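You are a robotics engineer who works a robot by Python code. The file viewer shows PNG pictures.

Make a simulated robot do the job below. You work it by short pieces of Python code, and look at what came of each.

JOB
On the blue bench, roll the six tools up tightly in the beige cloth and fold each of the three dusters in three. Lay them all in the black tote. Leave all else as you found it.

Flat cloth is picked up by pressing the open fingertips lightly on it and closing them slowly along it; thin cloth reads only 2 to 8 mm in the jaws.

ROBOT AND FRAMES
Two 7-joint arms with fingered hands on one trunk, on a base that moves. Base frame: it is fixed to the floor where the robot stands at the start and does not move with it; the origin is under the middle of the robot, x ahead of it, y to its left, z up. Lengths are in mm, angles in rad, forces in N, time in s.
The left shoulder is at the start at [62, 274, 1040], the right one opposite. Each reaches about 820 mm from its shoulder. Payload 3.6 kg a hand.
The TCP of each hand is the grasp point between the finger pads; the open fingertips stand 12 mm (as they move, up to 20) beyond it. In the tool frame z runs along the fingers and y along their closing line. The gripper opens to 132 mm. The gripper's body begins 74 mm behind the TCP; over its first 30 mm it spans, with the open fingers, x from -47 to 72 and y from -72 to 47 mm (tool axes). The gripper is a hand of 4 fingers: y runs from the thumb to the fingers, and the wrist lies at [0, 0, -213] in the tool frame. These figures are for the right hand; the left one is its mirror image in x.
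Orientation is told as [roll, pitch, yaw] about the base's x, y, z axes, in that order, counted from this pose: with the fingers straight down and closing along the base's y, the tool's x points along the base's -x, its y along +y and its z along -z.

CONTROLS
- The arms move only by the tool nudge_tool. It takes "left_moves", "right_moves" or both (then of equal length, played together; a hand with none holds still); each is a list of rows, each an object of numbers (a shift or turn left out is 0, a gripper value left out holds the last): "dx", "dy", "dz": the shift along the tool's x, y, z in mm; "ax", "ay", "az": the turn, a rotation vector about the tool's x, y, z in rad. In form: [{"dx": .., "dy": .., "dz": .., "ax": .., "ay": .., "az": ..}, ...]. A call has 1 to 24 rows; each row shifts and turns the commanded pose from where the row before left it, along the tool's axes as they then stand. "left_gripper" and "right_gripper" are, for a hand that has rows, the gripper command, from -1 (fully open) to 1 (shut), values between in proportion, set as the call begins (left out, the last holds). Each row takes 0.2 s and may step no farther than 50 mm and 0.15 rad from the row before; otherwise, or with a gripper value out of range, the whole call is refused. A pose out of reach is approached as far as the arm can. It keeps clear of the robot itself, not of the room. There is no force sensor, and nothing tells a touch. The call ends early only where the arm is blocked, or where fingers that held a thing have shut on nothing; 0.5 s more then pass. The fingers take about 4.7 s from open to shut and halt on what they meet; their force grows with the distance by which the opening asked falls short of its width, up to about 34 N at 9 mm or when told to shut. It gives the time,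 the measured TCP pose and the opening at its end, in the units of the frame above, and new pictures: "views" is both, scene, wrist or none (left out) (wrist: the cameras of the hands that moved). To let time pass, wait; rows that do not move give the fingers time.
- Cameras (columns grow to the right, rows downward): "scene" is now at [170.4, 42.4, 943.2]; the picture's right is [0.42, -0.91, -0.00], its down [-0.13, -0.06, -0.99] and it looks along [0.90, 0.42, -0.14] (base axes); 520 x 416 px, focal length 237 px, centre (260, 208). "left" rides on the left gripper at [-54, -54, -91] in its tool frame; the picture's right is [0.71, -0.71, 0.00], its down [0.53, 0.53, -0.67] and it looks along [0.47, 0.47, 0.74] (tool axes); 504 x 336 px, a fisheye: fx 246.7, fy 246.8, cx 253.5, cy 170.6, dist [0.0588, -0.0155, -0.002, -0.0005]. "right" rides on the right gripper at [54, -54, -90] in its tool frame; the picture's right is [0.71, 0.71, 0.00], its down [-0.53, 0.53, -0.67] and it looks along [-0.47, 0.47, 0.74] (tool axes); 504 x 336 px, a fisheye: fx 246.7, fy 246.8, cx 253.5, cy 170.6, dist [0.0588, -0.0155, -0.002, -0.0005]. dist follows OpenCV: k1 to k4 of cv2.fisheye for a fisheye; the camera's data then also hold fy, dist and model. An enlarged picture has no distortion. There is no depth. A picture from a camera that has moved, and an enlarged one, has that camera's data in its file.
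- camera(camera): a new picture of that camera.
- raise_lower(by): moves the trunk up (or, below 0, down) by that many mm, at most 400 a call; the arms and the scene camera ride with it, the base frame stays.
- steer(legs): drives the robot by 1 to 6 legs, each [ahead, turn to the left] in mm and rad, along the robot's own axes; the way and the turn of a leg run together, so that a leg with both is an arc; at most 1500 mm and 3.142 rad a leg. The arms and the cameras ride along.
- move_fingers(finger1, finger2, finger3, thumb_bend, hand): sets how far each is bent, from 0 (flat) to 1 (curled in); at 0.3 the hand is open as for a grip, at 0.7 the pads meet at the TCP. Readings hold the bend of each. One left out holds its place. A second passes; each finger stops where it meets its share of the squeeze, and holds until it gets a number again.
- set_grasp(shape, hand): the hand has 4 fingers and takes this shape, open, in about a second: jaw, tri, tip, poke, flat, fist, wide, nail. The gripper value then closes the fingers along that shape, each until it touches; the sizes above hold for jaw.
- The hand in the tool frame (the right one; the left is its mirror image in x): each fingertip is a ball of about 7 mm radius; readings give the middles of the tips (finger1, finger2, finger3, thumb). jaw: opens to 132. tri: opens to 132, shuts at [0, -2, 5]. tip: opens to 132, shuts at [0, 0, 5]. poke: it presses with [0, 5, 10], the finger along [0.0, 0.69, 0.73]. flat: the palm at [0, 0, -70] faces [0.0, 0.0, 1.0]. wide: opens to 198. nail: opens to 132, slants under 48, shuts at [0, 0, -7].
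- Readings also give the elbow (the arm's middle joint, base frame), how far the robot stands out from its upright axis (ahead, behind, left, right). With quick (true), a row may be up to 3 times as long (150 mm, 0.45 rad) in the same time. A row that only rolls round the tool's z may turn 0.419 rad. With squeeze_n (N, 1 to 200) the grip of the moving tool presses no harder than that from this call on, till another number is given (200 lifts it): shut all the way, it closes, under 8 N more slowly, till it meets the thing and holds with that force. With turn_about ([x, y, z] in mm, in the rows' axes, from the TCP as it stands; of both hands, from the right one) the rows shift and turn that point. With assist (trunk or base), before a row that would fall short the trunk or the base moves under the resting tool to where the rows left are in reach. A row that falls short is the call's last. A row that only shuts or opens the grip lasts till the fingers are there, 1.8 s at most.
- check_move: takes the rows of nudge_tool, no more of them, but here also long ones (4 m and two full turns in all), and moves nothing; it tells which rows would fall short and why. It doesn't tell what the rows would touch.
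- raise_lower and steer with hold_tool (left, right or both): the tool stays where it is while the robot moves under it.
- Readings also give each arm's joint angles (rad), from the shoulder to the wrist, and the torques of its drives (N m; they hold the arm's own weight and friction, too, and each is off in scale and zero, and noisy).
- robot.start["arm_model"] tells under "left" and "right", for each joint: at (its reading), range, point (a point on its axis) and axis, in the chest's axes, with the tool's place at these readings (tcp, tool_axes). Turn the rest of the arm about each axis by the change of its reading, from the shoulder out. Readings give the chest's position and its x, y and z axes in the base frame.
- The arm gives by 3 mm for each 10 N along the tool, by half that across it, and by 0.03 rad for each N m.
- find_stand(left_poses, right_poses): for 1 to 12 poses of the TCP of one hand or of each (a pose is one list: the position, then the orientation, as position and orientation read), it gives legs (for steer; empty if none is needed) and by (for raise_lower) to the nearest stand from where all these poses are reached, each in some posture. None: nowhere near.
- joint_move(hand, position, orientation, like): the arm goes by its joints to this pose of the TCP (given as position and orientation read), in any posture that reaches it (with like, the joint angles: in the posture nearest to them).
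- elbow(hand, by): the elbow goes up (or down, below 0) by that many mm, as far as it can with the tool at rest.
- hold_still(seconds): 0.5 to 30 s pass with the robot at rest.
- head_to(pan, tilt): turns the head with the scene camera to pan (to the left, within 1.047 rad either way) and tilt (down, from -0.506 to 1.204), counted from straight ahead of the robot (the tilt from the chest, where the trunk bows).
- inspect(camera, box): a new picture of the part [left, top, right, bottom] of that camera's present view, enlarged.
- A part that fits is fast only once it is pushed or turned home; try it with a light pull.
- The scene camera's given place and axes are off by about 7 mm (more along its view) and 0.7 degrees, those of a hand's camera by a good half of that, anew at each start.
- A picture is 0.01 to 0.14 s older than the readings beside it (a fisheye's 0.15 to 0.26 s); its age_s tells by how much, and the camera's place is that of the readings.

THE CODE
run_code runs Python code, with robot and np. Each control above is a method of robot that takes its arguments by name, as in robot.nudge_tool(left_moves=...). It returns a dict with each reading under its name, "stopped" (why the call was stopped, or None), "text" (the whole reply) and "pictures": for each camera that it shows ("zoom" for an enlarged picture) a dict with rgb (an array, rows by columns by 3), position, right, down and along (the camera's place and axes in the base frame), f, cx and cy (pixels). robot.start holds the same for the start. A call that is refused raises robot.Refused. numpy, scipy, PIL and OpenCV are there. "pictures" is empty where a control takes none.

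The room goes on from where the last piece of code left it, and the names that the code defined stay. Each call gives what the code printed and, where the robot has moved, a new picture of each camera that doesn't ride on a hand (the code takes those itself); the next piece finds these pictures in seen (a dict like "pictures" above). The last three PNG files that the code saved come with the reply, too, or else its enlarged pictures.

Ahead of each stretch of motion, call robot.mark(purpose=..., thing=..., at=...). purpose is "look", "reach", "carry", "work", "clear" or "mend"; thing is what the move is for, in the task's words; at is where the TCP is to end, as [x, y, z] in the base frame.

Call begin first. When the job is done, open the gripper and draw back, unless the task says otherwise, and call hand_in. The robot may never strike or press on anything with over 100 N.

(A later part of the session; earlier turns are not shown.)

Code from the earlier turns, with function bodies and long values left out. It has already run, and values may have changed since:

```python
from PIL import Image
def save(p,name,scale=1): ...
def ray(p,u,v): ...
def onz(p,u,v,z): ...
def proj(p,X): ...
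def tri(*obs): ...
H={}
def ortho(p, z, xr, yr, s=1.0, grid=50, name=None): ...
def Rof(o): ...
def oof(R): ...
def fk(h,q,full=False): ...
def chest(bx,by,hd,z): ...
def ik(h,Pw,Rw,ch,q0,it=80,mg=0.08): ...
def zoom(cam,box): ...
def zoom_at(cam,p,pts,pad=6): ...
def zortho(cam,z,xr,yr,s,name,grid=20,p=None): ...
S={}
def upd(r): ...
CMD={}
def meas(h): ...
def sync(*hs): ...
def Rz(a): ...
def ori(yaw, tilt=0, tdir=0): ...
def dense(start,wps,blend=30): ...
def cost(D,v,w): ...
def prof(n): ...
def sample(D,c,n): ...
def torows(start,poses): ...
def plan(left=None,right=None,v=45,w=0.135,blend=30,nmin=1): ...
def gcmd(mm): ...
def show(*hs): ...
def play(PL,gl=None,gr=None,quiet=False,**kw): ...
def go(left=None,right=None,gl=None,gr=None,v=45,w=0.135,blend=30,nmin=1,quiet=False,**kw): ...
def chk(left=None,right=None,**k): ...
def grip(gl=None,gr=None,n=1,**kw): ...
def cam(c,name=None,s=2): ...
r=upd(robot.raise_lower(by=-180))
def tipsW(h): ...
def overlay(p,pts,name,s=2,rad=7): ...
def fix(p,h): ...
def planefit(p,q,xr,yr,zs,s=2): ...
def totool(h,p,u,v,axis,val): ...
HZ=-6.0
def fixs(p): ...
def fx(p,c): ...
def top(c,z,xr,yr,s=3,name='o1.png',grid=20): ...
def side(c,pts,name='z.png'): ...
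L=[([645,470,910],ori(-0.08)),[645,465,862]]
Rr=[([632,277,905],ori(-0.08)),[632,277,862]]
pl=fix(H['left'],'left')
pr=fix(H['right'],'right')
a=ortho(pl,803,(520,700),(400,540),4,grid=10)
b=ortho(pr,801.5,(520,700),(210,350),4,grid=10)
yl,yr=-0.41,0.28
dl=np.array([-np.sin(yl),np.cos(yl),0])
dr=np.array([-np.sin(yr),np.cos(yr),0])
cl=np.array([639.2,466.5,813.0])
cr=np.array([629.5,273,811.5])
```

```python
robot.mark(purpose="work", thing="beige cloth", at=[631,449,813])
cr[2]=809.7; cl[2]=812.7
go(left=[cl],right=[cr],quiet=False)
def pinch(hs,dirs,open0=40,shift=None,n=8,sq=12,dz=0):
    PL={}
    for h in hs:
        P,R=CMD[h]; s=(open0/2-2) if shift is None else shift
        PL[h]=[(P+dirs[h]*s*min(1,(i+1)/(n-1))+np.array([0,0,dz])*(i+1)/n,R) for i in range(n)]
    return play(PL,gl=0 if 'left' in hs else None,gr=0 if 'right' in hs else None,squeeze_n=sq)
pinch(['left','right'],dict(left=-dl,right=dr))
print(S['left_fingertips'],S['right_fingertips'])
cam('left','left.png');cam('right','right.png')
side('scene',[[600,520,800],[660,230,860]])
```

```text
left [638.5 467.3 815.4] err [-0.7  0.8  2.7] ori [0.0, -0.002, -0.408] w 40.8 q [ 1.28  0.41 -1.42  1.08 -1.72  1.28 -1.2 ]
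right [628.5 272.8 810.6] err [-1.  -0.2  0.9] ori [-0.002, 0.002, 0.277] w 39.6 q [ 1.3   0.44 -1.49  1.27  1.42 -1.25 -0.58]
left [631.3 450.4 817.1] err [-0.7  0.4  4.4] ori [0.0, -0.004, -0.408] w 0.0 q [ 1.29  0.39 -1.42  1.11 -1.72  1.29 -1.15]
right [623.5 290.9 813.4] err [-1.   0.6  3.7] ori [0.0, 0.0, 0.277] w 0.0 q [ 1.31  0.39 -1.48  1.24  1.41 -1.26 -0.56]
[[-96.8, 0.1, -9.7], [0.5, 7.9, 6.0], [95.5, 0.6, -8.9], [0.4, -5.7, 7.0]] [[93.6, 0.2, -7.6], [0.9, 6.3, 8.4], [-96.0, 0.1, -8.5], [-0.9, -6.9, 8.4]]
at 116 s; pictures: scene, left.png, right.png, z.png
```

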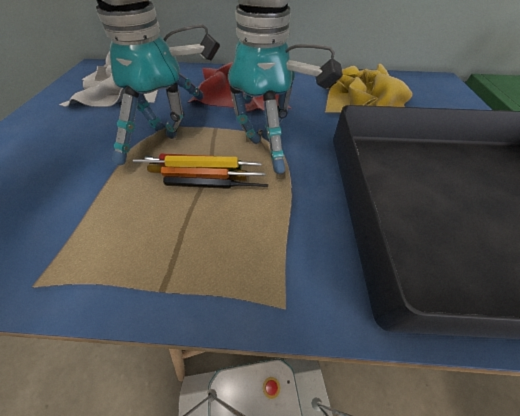

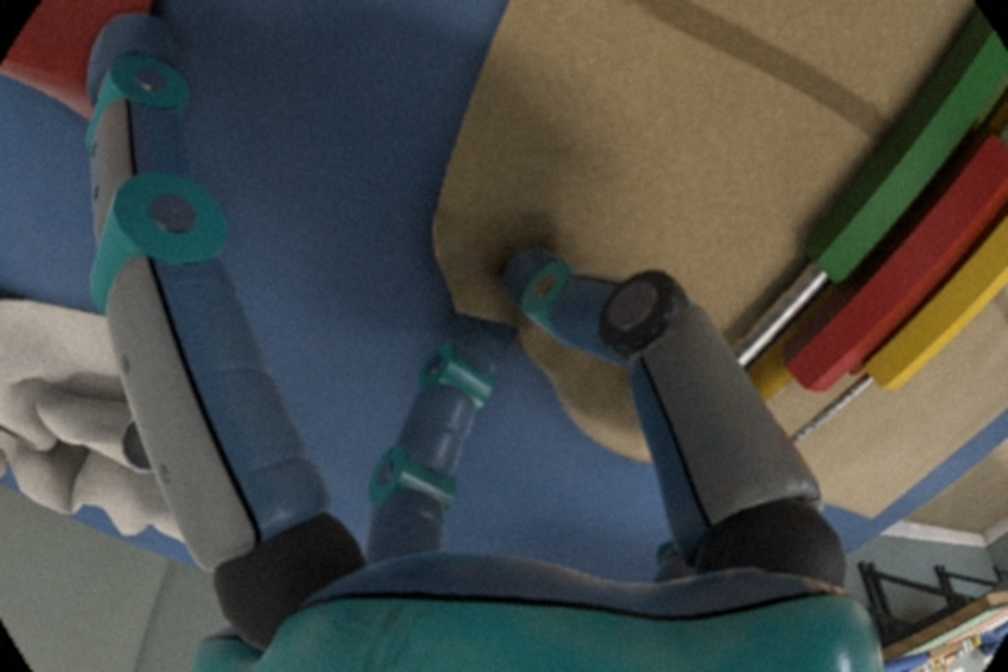

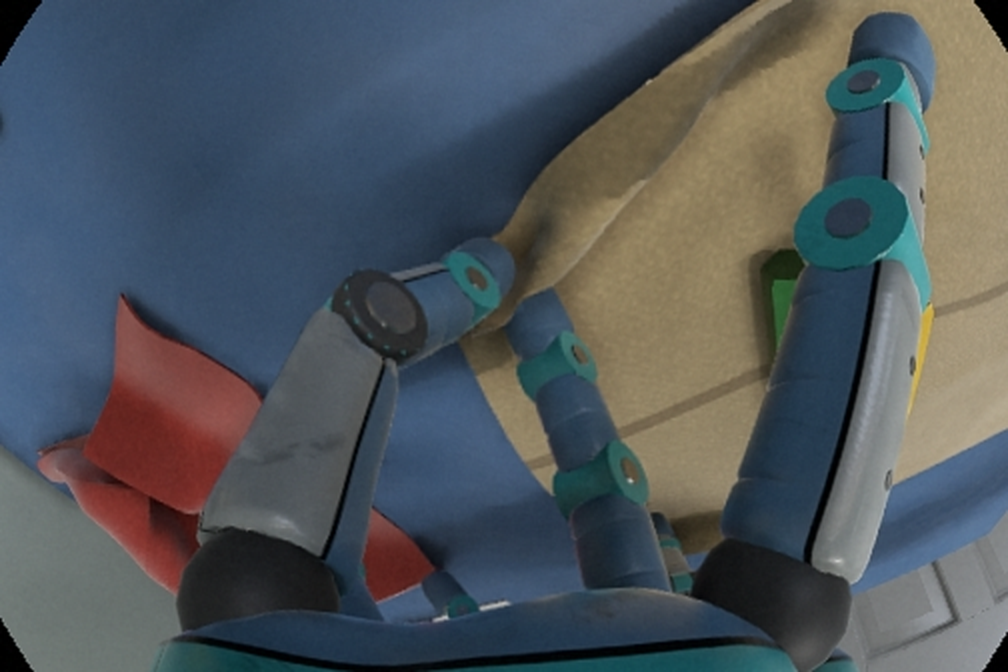

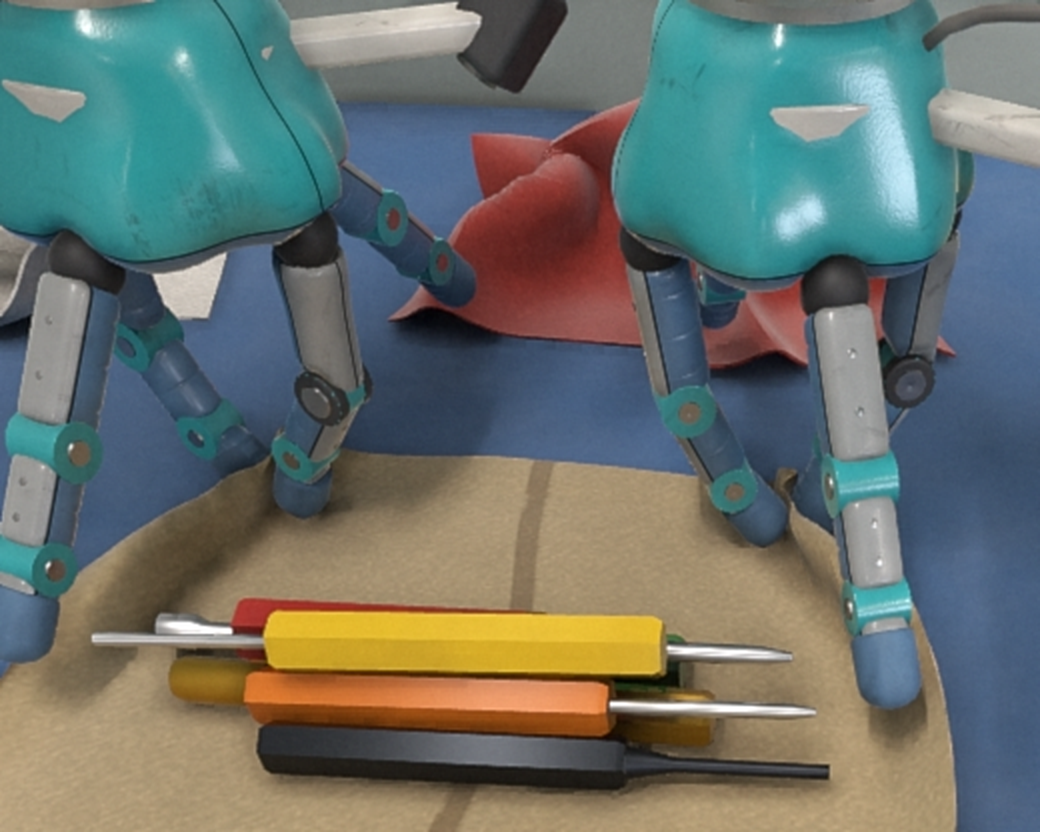

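```python
L0=CMD['left'][0].copy(); L0[2]=814; R0_=CMD['right'][0].copy(); R0_[2]=812
u=np.array([0.998,-0.06,0]); ez=np.array([0,0,1.])
def both(offs): return dict(left=[L0+u*a+ez*b for a,b in offs],right=[R0_+u*a+ez*b for a,b in offs])
go(**both([(-2,12),(-10,30),(-24,45)]),v=12,blend=10)
print(S['left_fingertips'],S['right_fingertips'])
cam('left','left.png');cam('right','right.png')
side('scene',[[540,520,800],[640,230,890]])
```

```text
left [607.3 452.6 860.8] err [-0.8  1.2  1.8] ori [0.0, -0.002, -0.408] w 0.0 q [ 1.34  0.51 -1.4   1.35 -1.7   1.36 -1.03]
right [599.8 291.5 857.9] err [-0.8 -0.2  0.9] ori [0.002, 0.002, 0.274] w 0.0 q [ 1.38  0.47 -1.47  1.44  1.45 -1.32 -0.44]
[[-76.3, -0.1, 4.3], [0.5, 7.9, 6.0], [76.3, 0.0, 4.4], [-0.8, -4.6, 5.2]] [[79.3, 0.2, 2.3], [0.1, 7.8, 8.1], [-75.7, -1.1, 4.3], [0.0, -4.5, 6.9]]
at 118 s; pictures: scene, left.png, right.png, z.png
```

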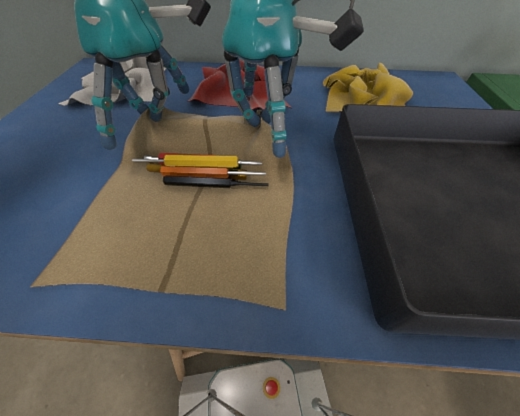

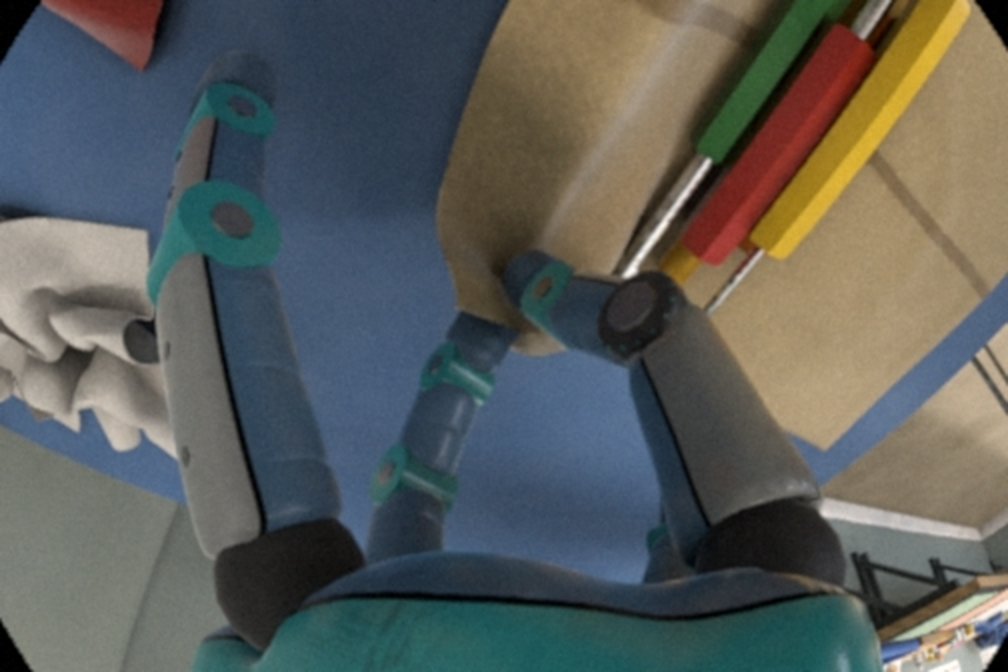

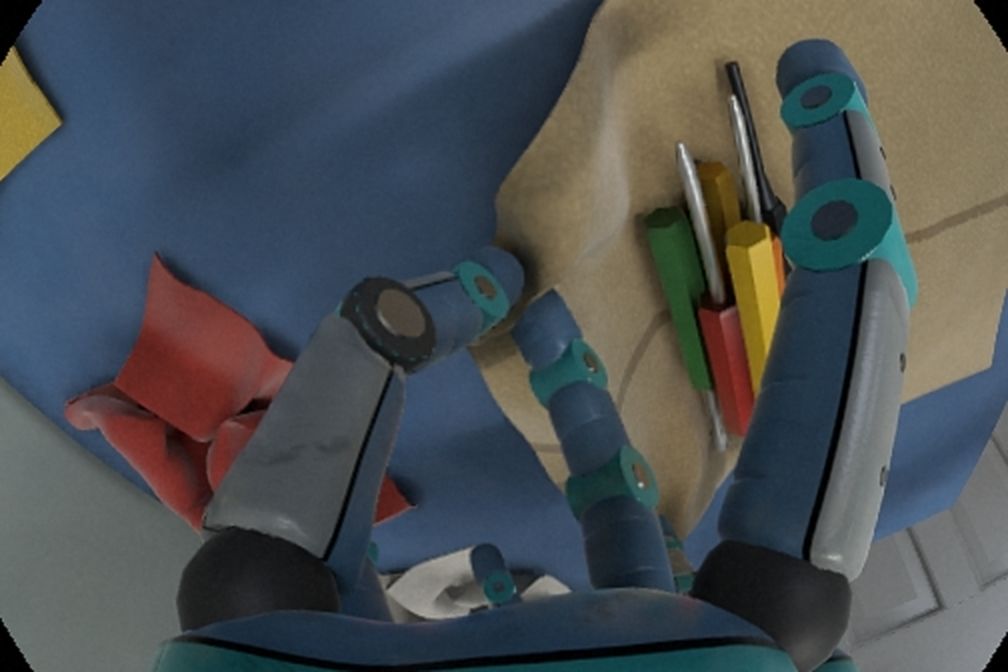

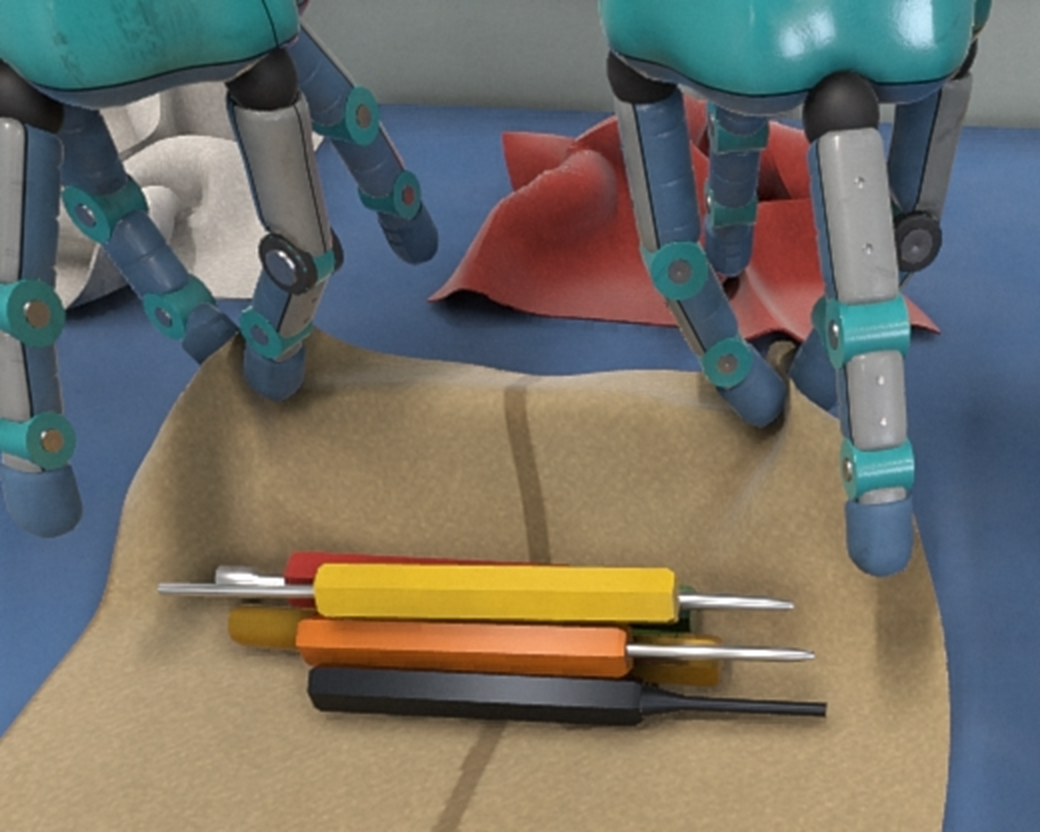

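```python
print(r['text'][:0], S['left_bend'],S['right_bend'],S['left_shape'],S['time'])
rr=robot.camera(camera='scene'); print(rr.keys()); print(rr['text'])
side('right',[[560,300,800],[640,280,860],[560,420,800],[600,230,830]],'z.png')
side('left',[[560,500,800],[640,480,860],[560,380,800],[640,380,830]],'z2.png')
```

```text
[0.26, 0.69, 0.27, 0.7] [0.23, 0.67, 0.27, 0.7] tip 117.9
dict_keys(['stopped', 'text', 'taken', 'pictures'])
taken
at 118 s; pictures: z.png, z2.png
```

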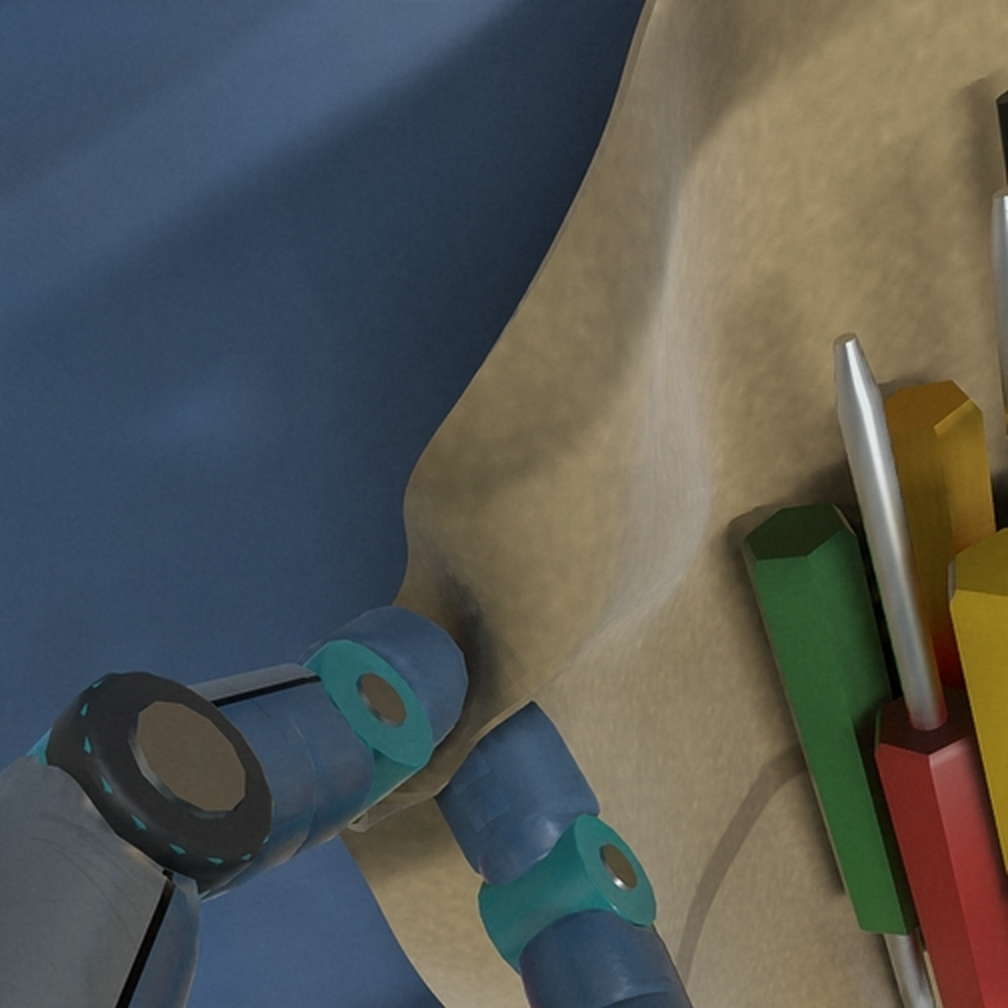

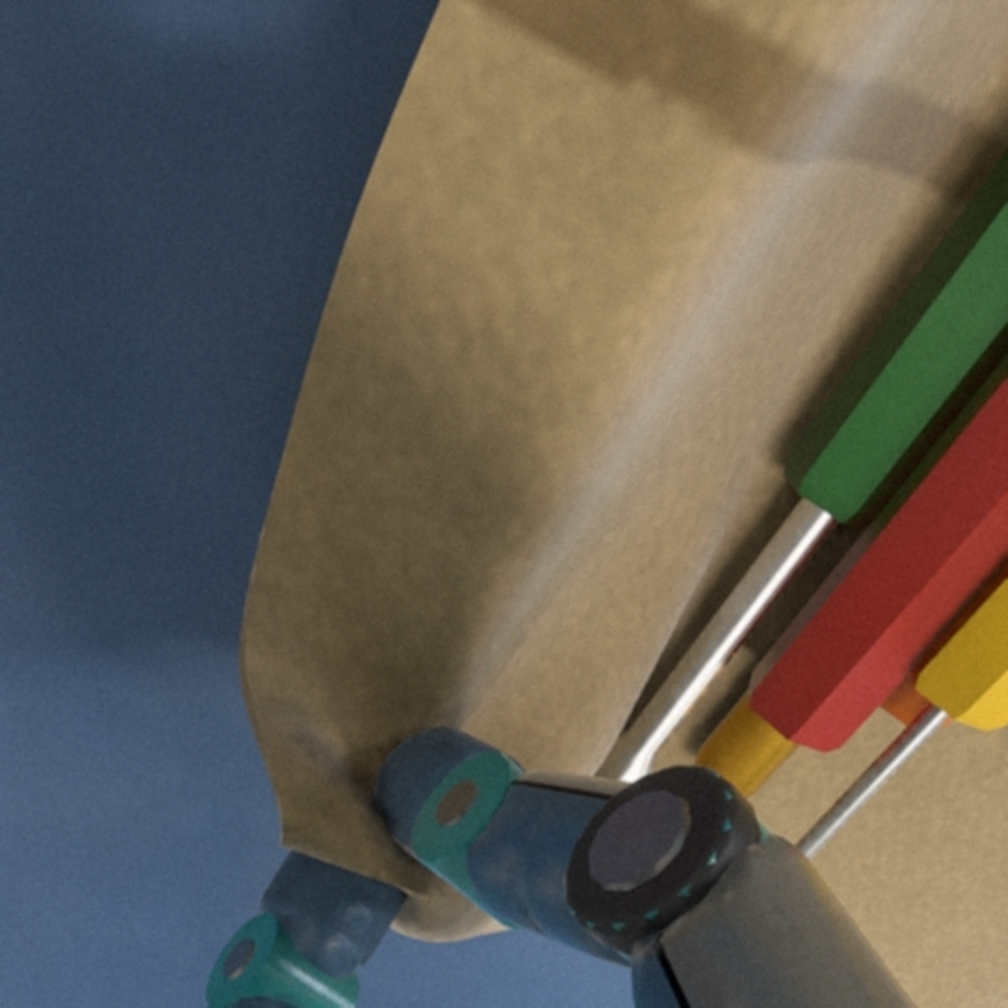

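```python
def both2(offs):
    return dict(left=[(L0+u*a+ez*b,ori(yl,t,-0.06)) for a,b,t in offs],right=[(R0_+u*a+ez*b,ori(yr,t,-0.06)) for a,b,t in offs])
go(**both2([(-45,55,0.08),(-68,57,0.2),(-88,50,0.33)]),v=12,blend=10)
print(S['left_fingertips'],S['right_fingertips'])
cam('left','left.png');cam('right','right.png')
side('scene',[[490,520,800],[600,230,890]])
```

```text
left [543.7 455.6 865.3] err [-0.5  0.3  1.3] ori [0.115, -0.307, -0.428] w 0.0 q [ 1.27  0.72 -1.48  1.96 -2.17  1.27 -0.53]
right [535.3 295.8 862.7] err [-1.4  0.2  0.7] ori [-0.112, -0.309, 0.299] w 0.0 q [ 1.44  0.45 -1.61  1.87  1.05 -1.4   0.12]
[[-76.3, -0.1, 4.3], [0.5, 7.9, 6.0], [75.4, 0.1, 3.7], [-0.8, -4.6, 5.2]] [[76.6, -0.3, 4.0], [0.1, 7.8, 8.1], [-75.7, -1.1, 4.3], [0.0, -4.5, 6.9]]
at 120 s; pictures: scene, left.png, right.png, z.png
```

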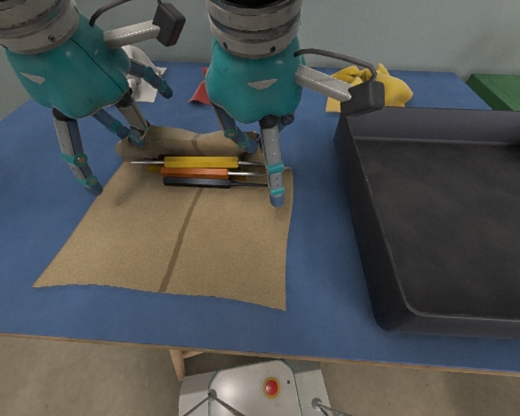

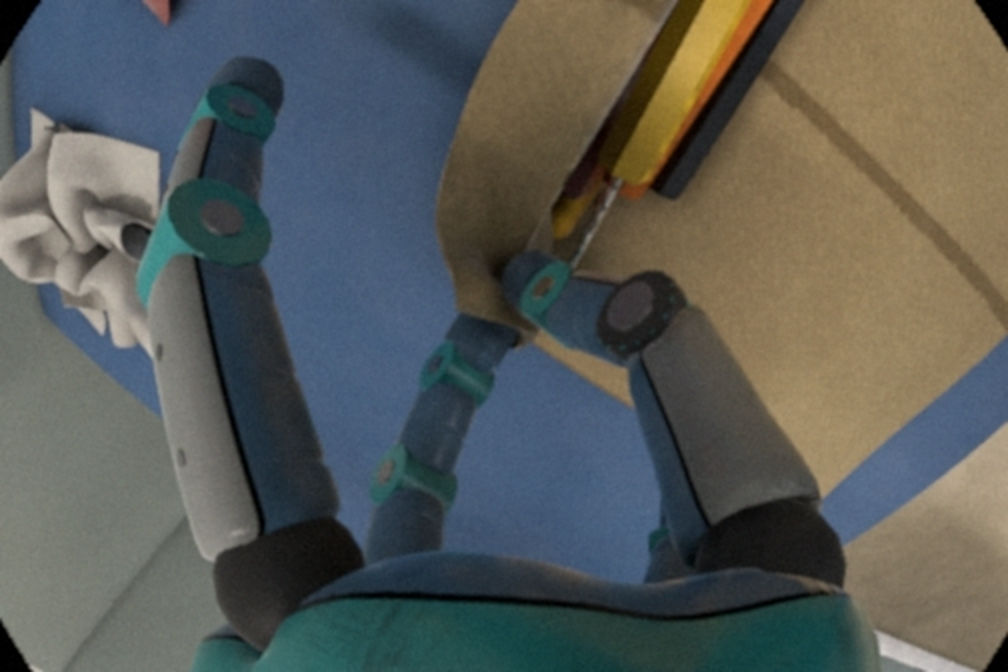

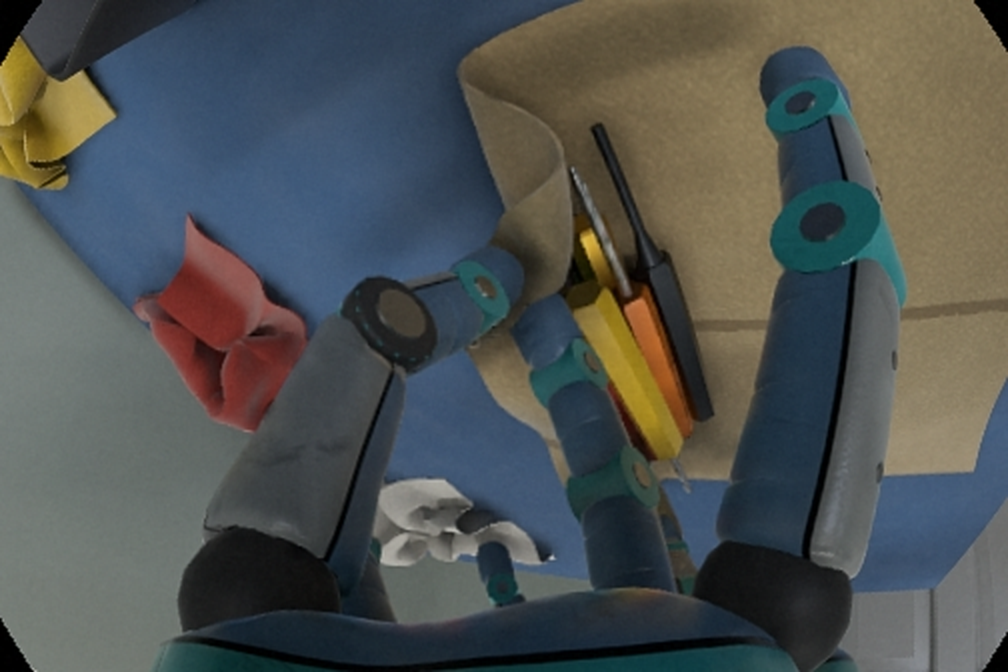

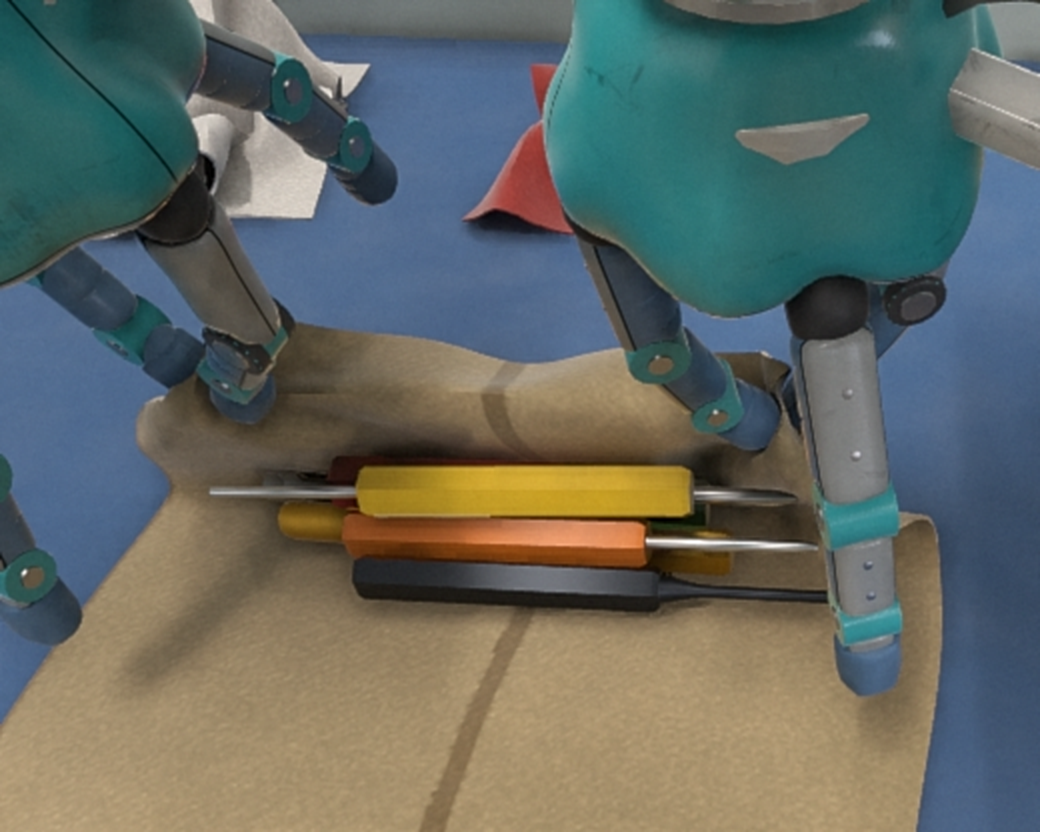

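```python
go(**both2([(-104,45,0.52)]),v=8,w=0.07)
cam('left','left.png');cam('right','right.png')
side('scene',[[480,520,800],[600,230,890]])
```

```text
left [527.6 456.4 860.5] err [-0.6  0.2  1.5] ori [0.192, -0.484, -0.459] w 0.0 q [ 1.21  0.75 -1.54  2.12 -2.5   1.31 -0.33]
right [519.6 296.3 857.9] err [-1.1 -0.2  0.9] ori [-0.192, -0.483, 0.33] w 0.0 q [ 1.44  0.36 -1.7   1.96  0.86 -1.53  0.33]
at 121 s; pictures: scene, left.png, right.png, z.png
```

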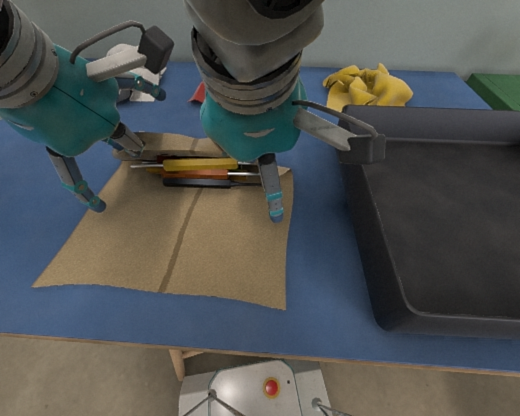

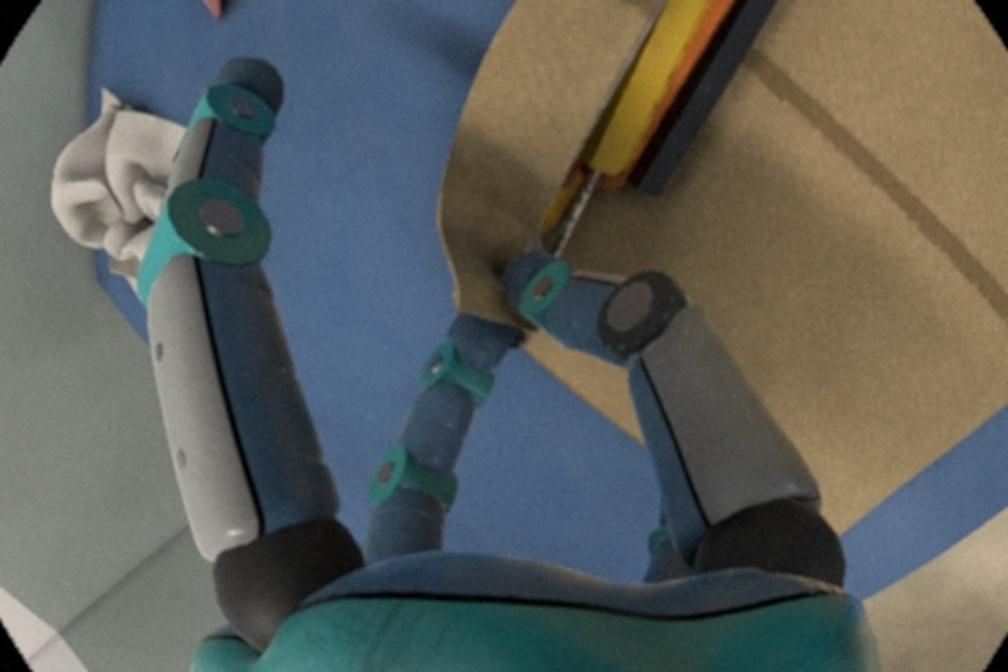

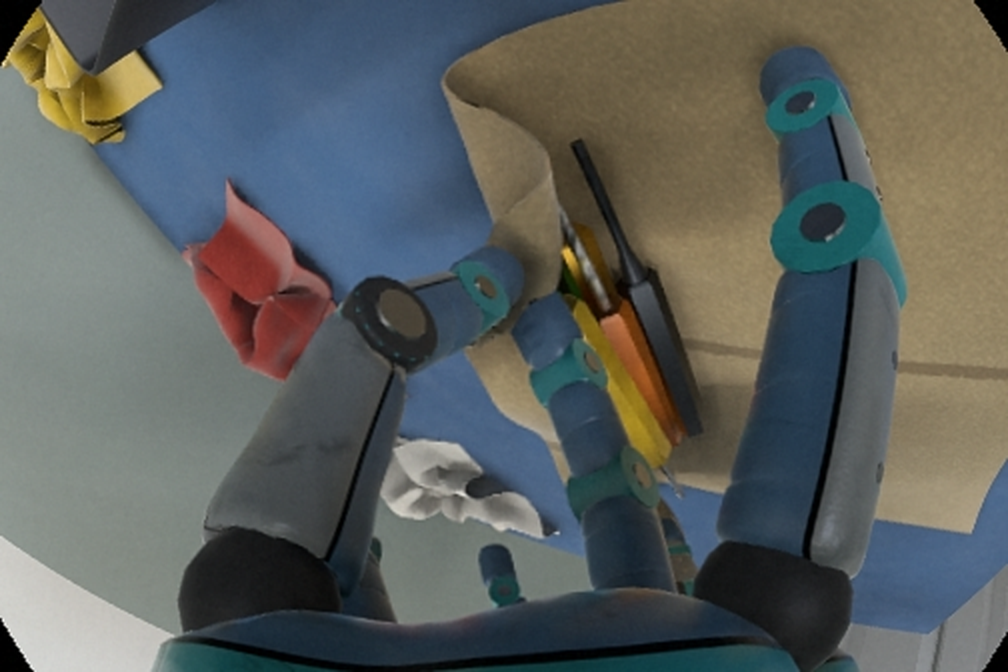

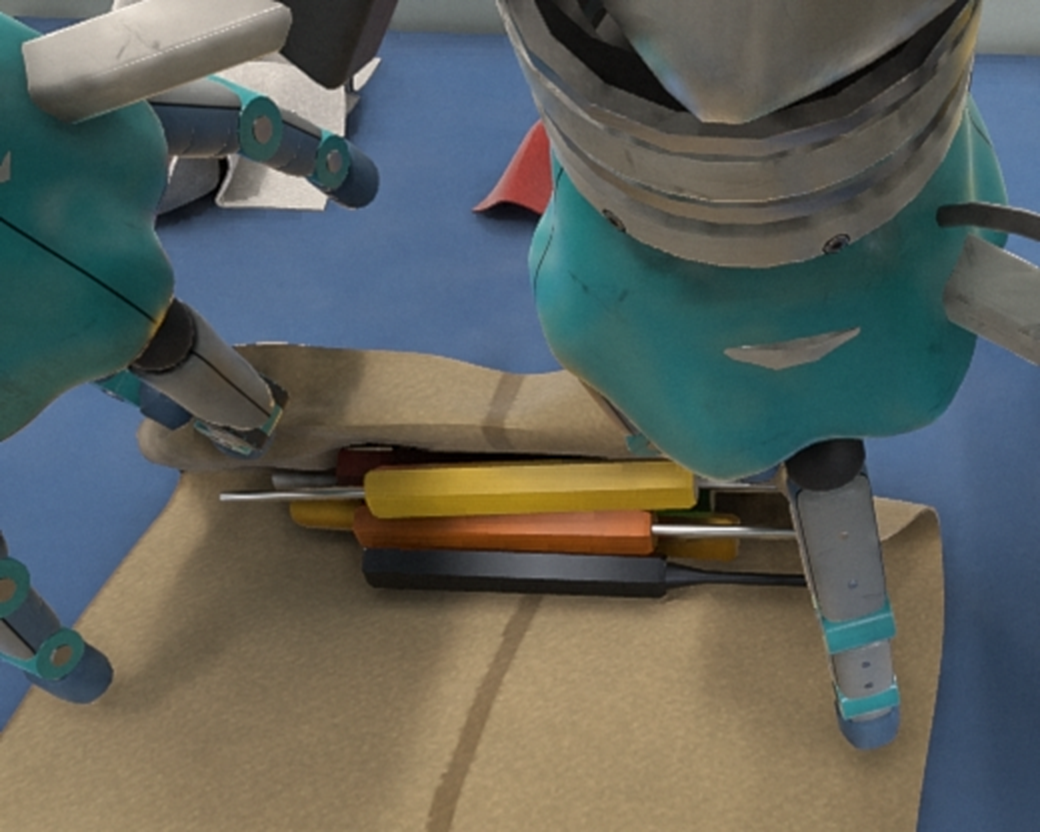

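```python
robot.mark(purpose="clear", thing="beige cloth", at=[505,462,880])
grip(gl=18,gr=18)
print(S['left_fingertips'],S['right_fingertips'])
cam('left','left.png');cam('right','right.png')
side('scene',[[480,520,800],[600,230,890]])
```

```text
left [527.6 456.4 860.5] err [-0.6  0.2  1.5] ori [0.192, -0.481, -0.457] w 17.6 q [ 1.21  0.75 -1.54  2.12 -2.5   1.31 -0.33]
right [519.7 296.5 858. ] err [-1. -0.  1.] ori [-0.192, -0.482, 0.33] w 18.4 q [ 1.44  0.36 -1.7   1.96  0.86 -1.52  0.32]
[[-92.0, 0.1, -6.1], [-0.5, 15.9, 5.2], [95.7, -0.3, -10.2], [0.6, -15.7, 5.0]] [[95.8, -0.2, -9.2], [0.3, 15.9, 5.0], [-91.8, -0.5, -6.7], [-0.3, -15.8, 4.2]]
at 123 s; pictures: scene, left.png, right.png, z.png
```

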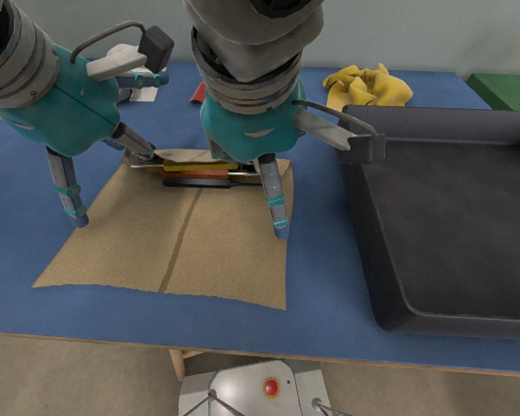

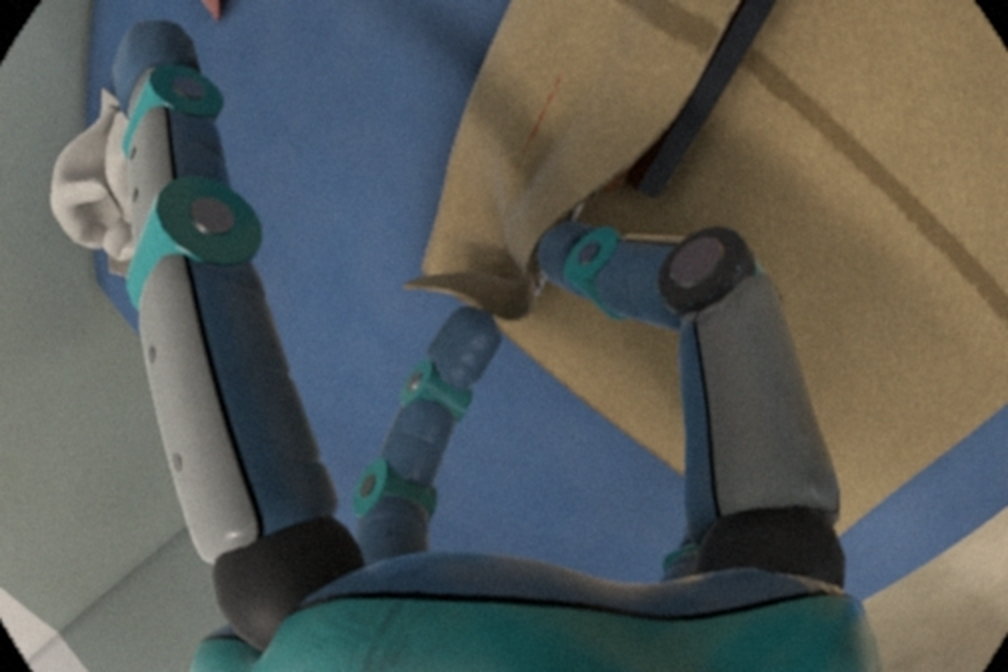

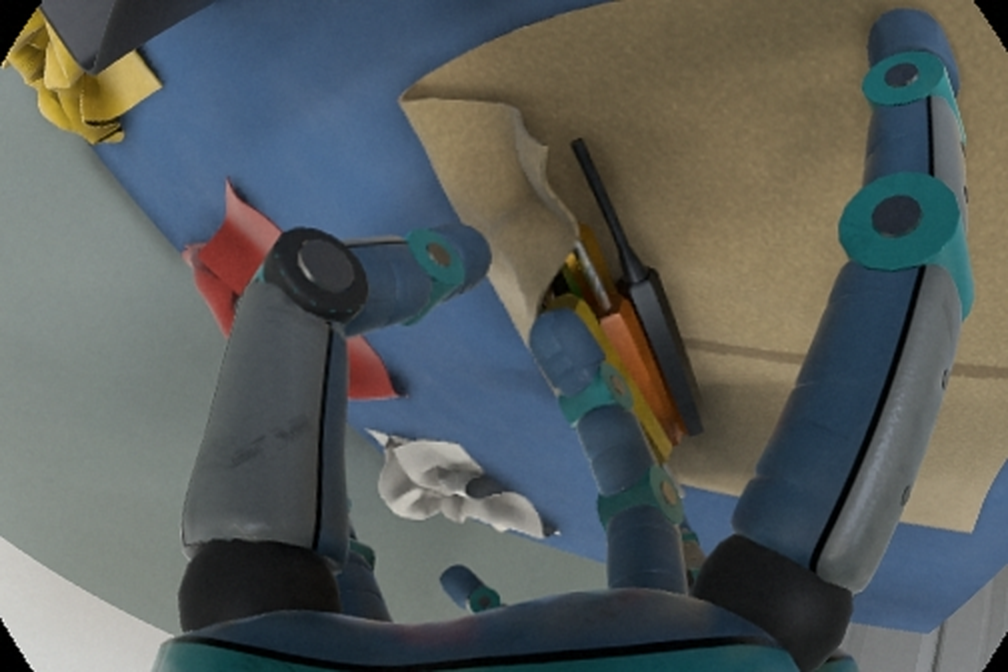

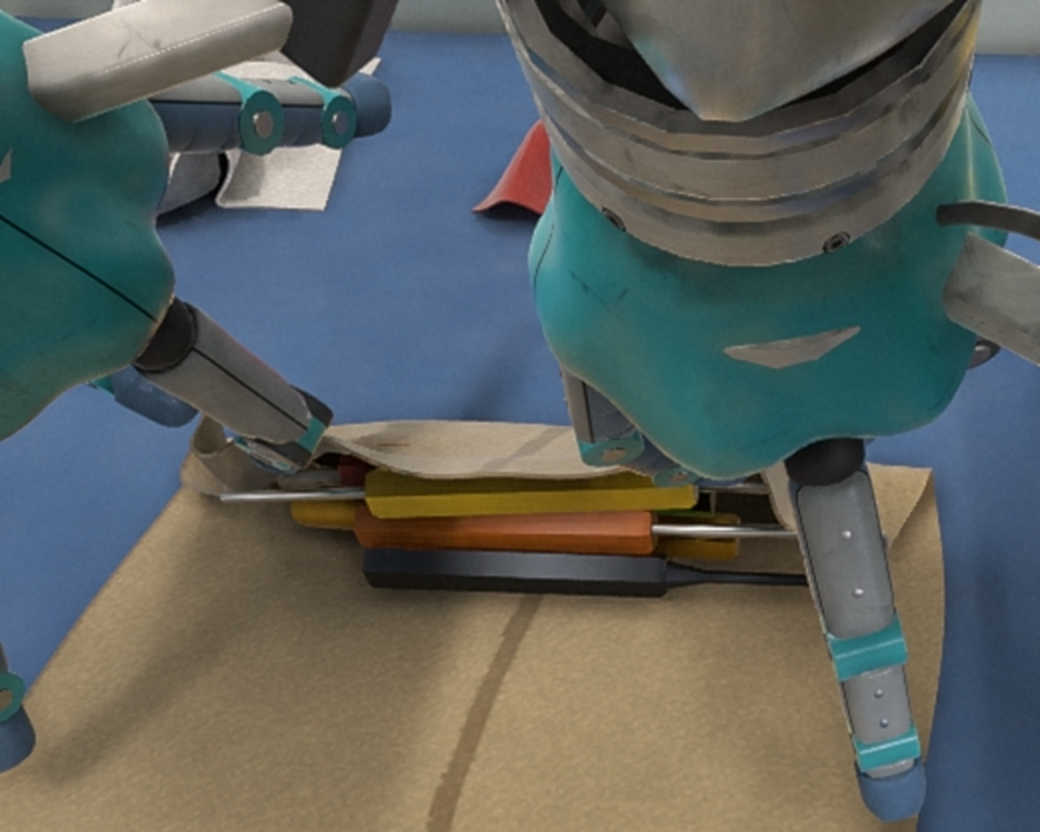

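```python
PL_,PR_=CMD['left'][0],CMD['right'][0]
L=[PL_+[-22,2,4],([470,500,900],ori(-0.2,0.2,-0.06)),([430,530,915],ori(-0.08))]
Rr=[PR_+[-22,0,4],([465,262,900],ori(0.1,0.2,-0.06)),([420,235,915],ori(-0.08))]
go(left=L,right=Rr,v=25,blend=15)
cam('left','left.png');cam('right','right.png')
side('scene',[[490,530,800],[600,230,860]])
```

```text
left [428.8 530.  916.2] err [-1.2  0.   1.2] ori [0.0, 0.003, -0.08] w 17.6 q [ 1.26  1.04 -1.36  2.26 -1.74  1.42 -0.32]
right [418.7 234.7 916. ] err [-1.3 -0.3  1. ] ori [0.0, 0.001, -0.079] w 18.4 q [ 1.35  0.65 -1.4   2.27  1.36 -1.5   0.55]
at 125 s; pictures: scene, left.png, right.png, z.png
```

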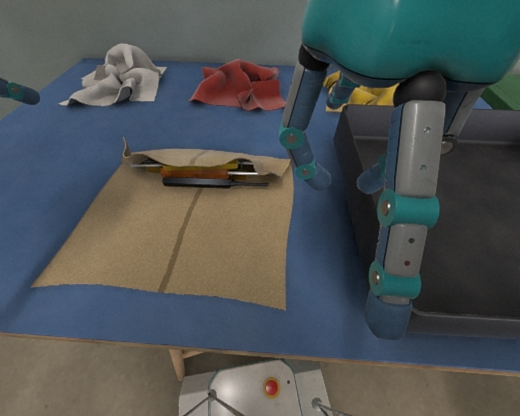

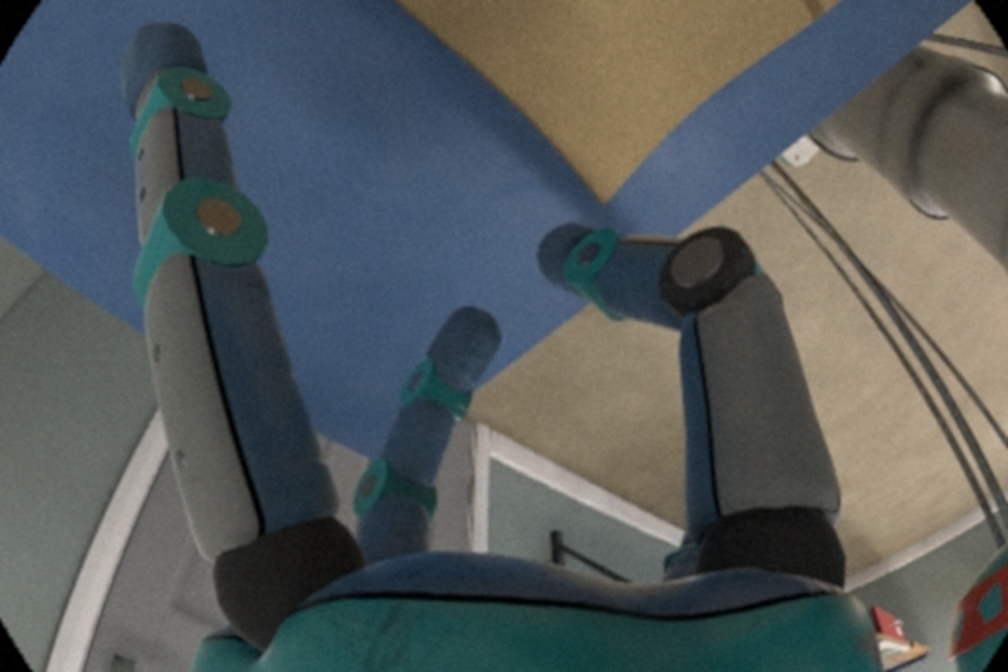

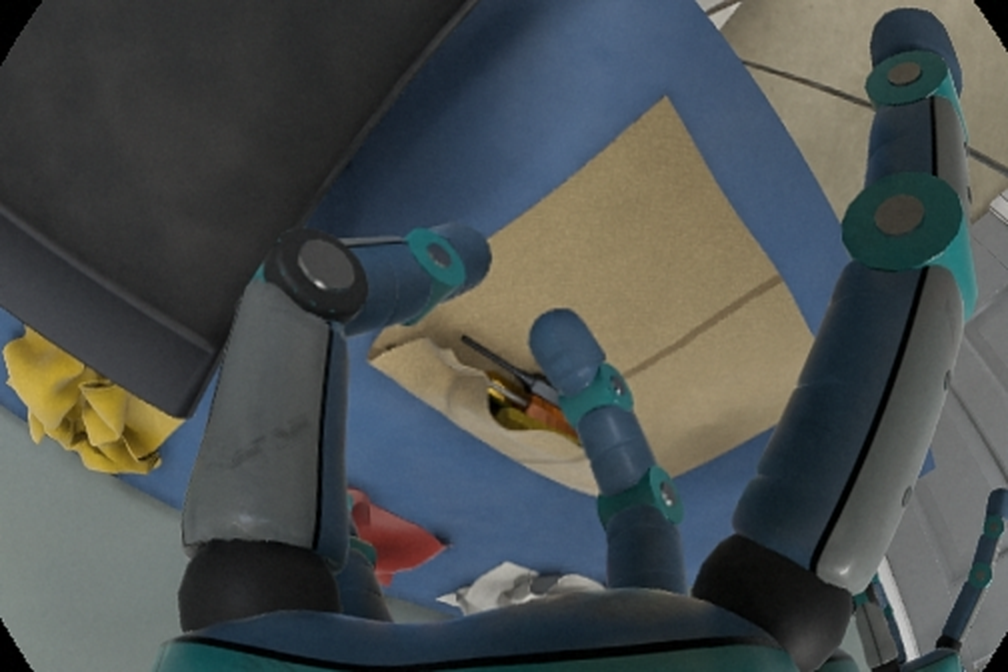

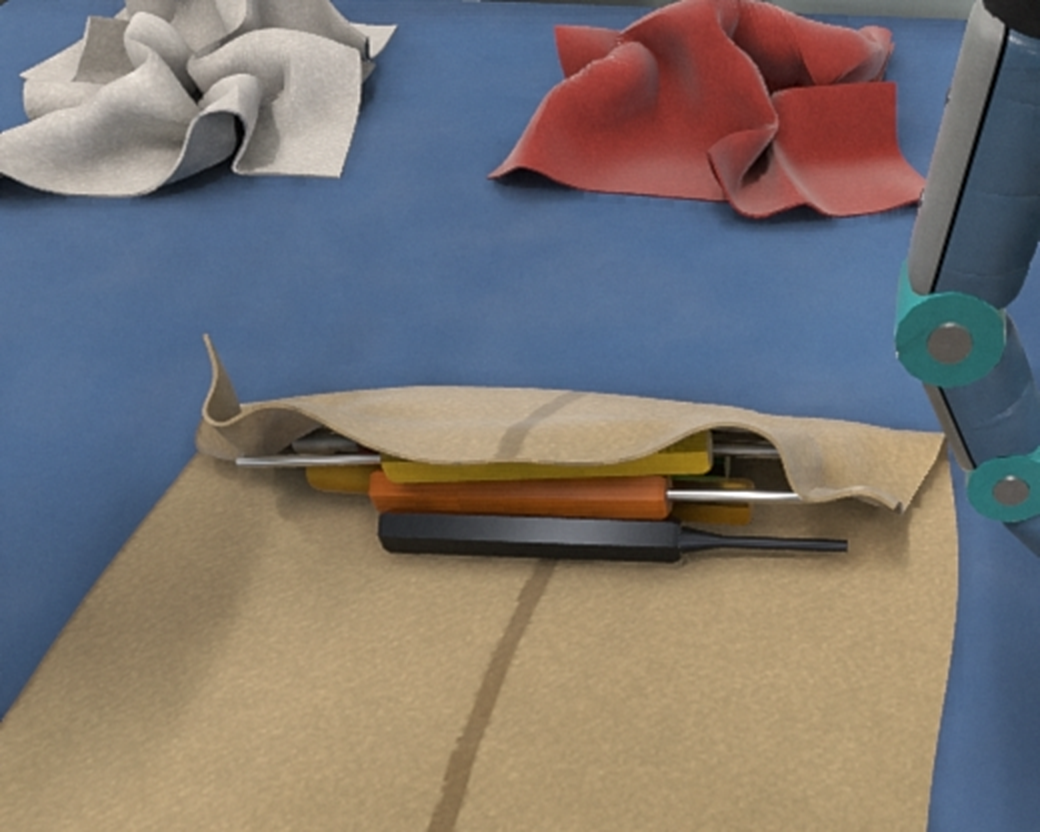

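```python
qs=side('scene',[[500,530,800],[600,400,870],[590,520,870]],'z.png')
qr=side('right',[[500,530,800],[600,530,870],[500,230,800],[600,230,870]],'z2.png')
top('scene',815,(460,640),(220,540),3.2,'o1.png')
print(qs['rgb'].shape,qr['rgb'].shape)
```

```text
(416, 520, 3) (504, 504, 3)
at 125 s; pictures: z.png, z2.png, o1.png
```

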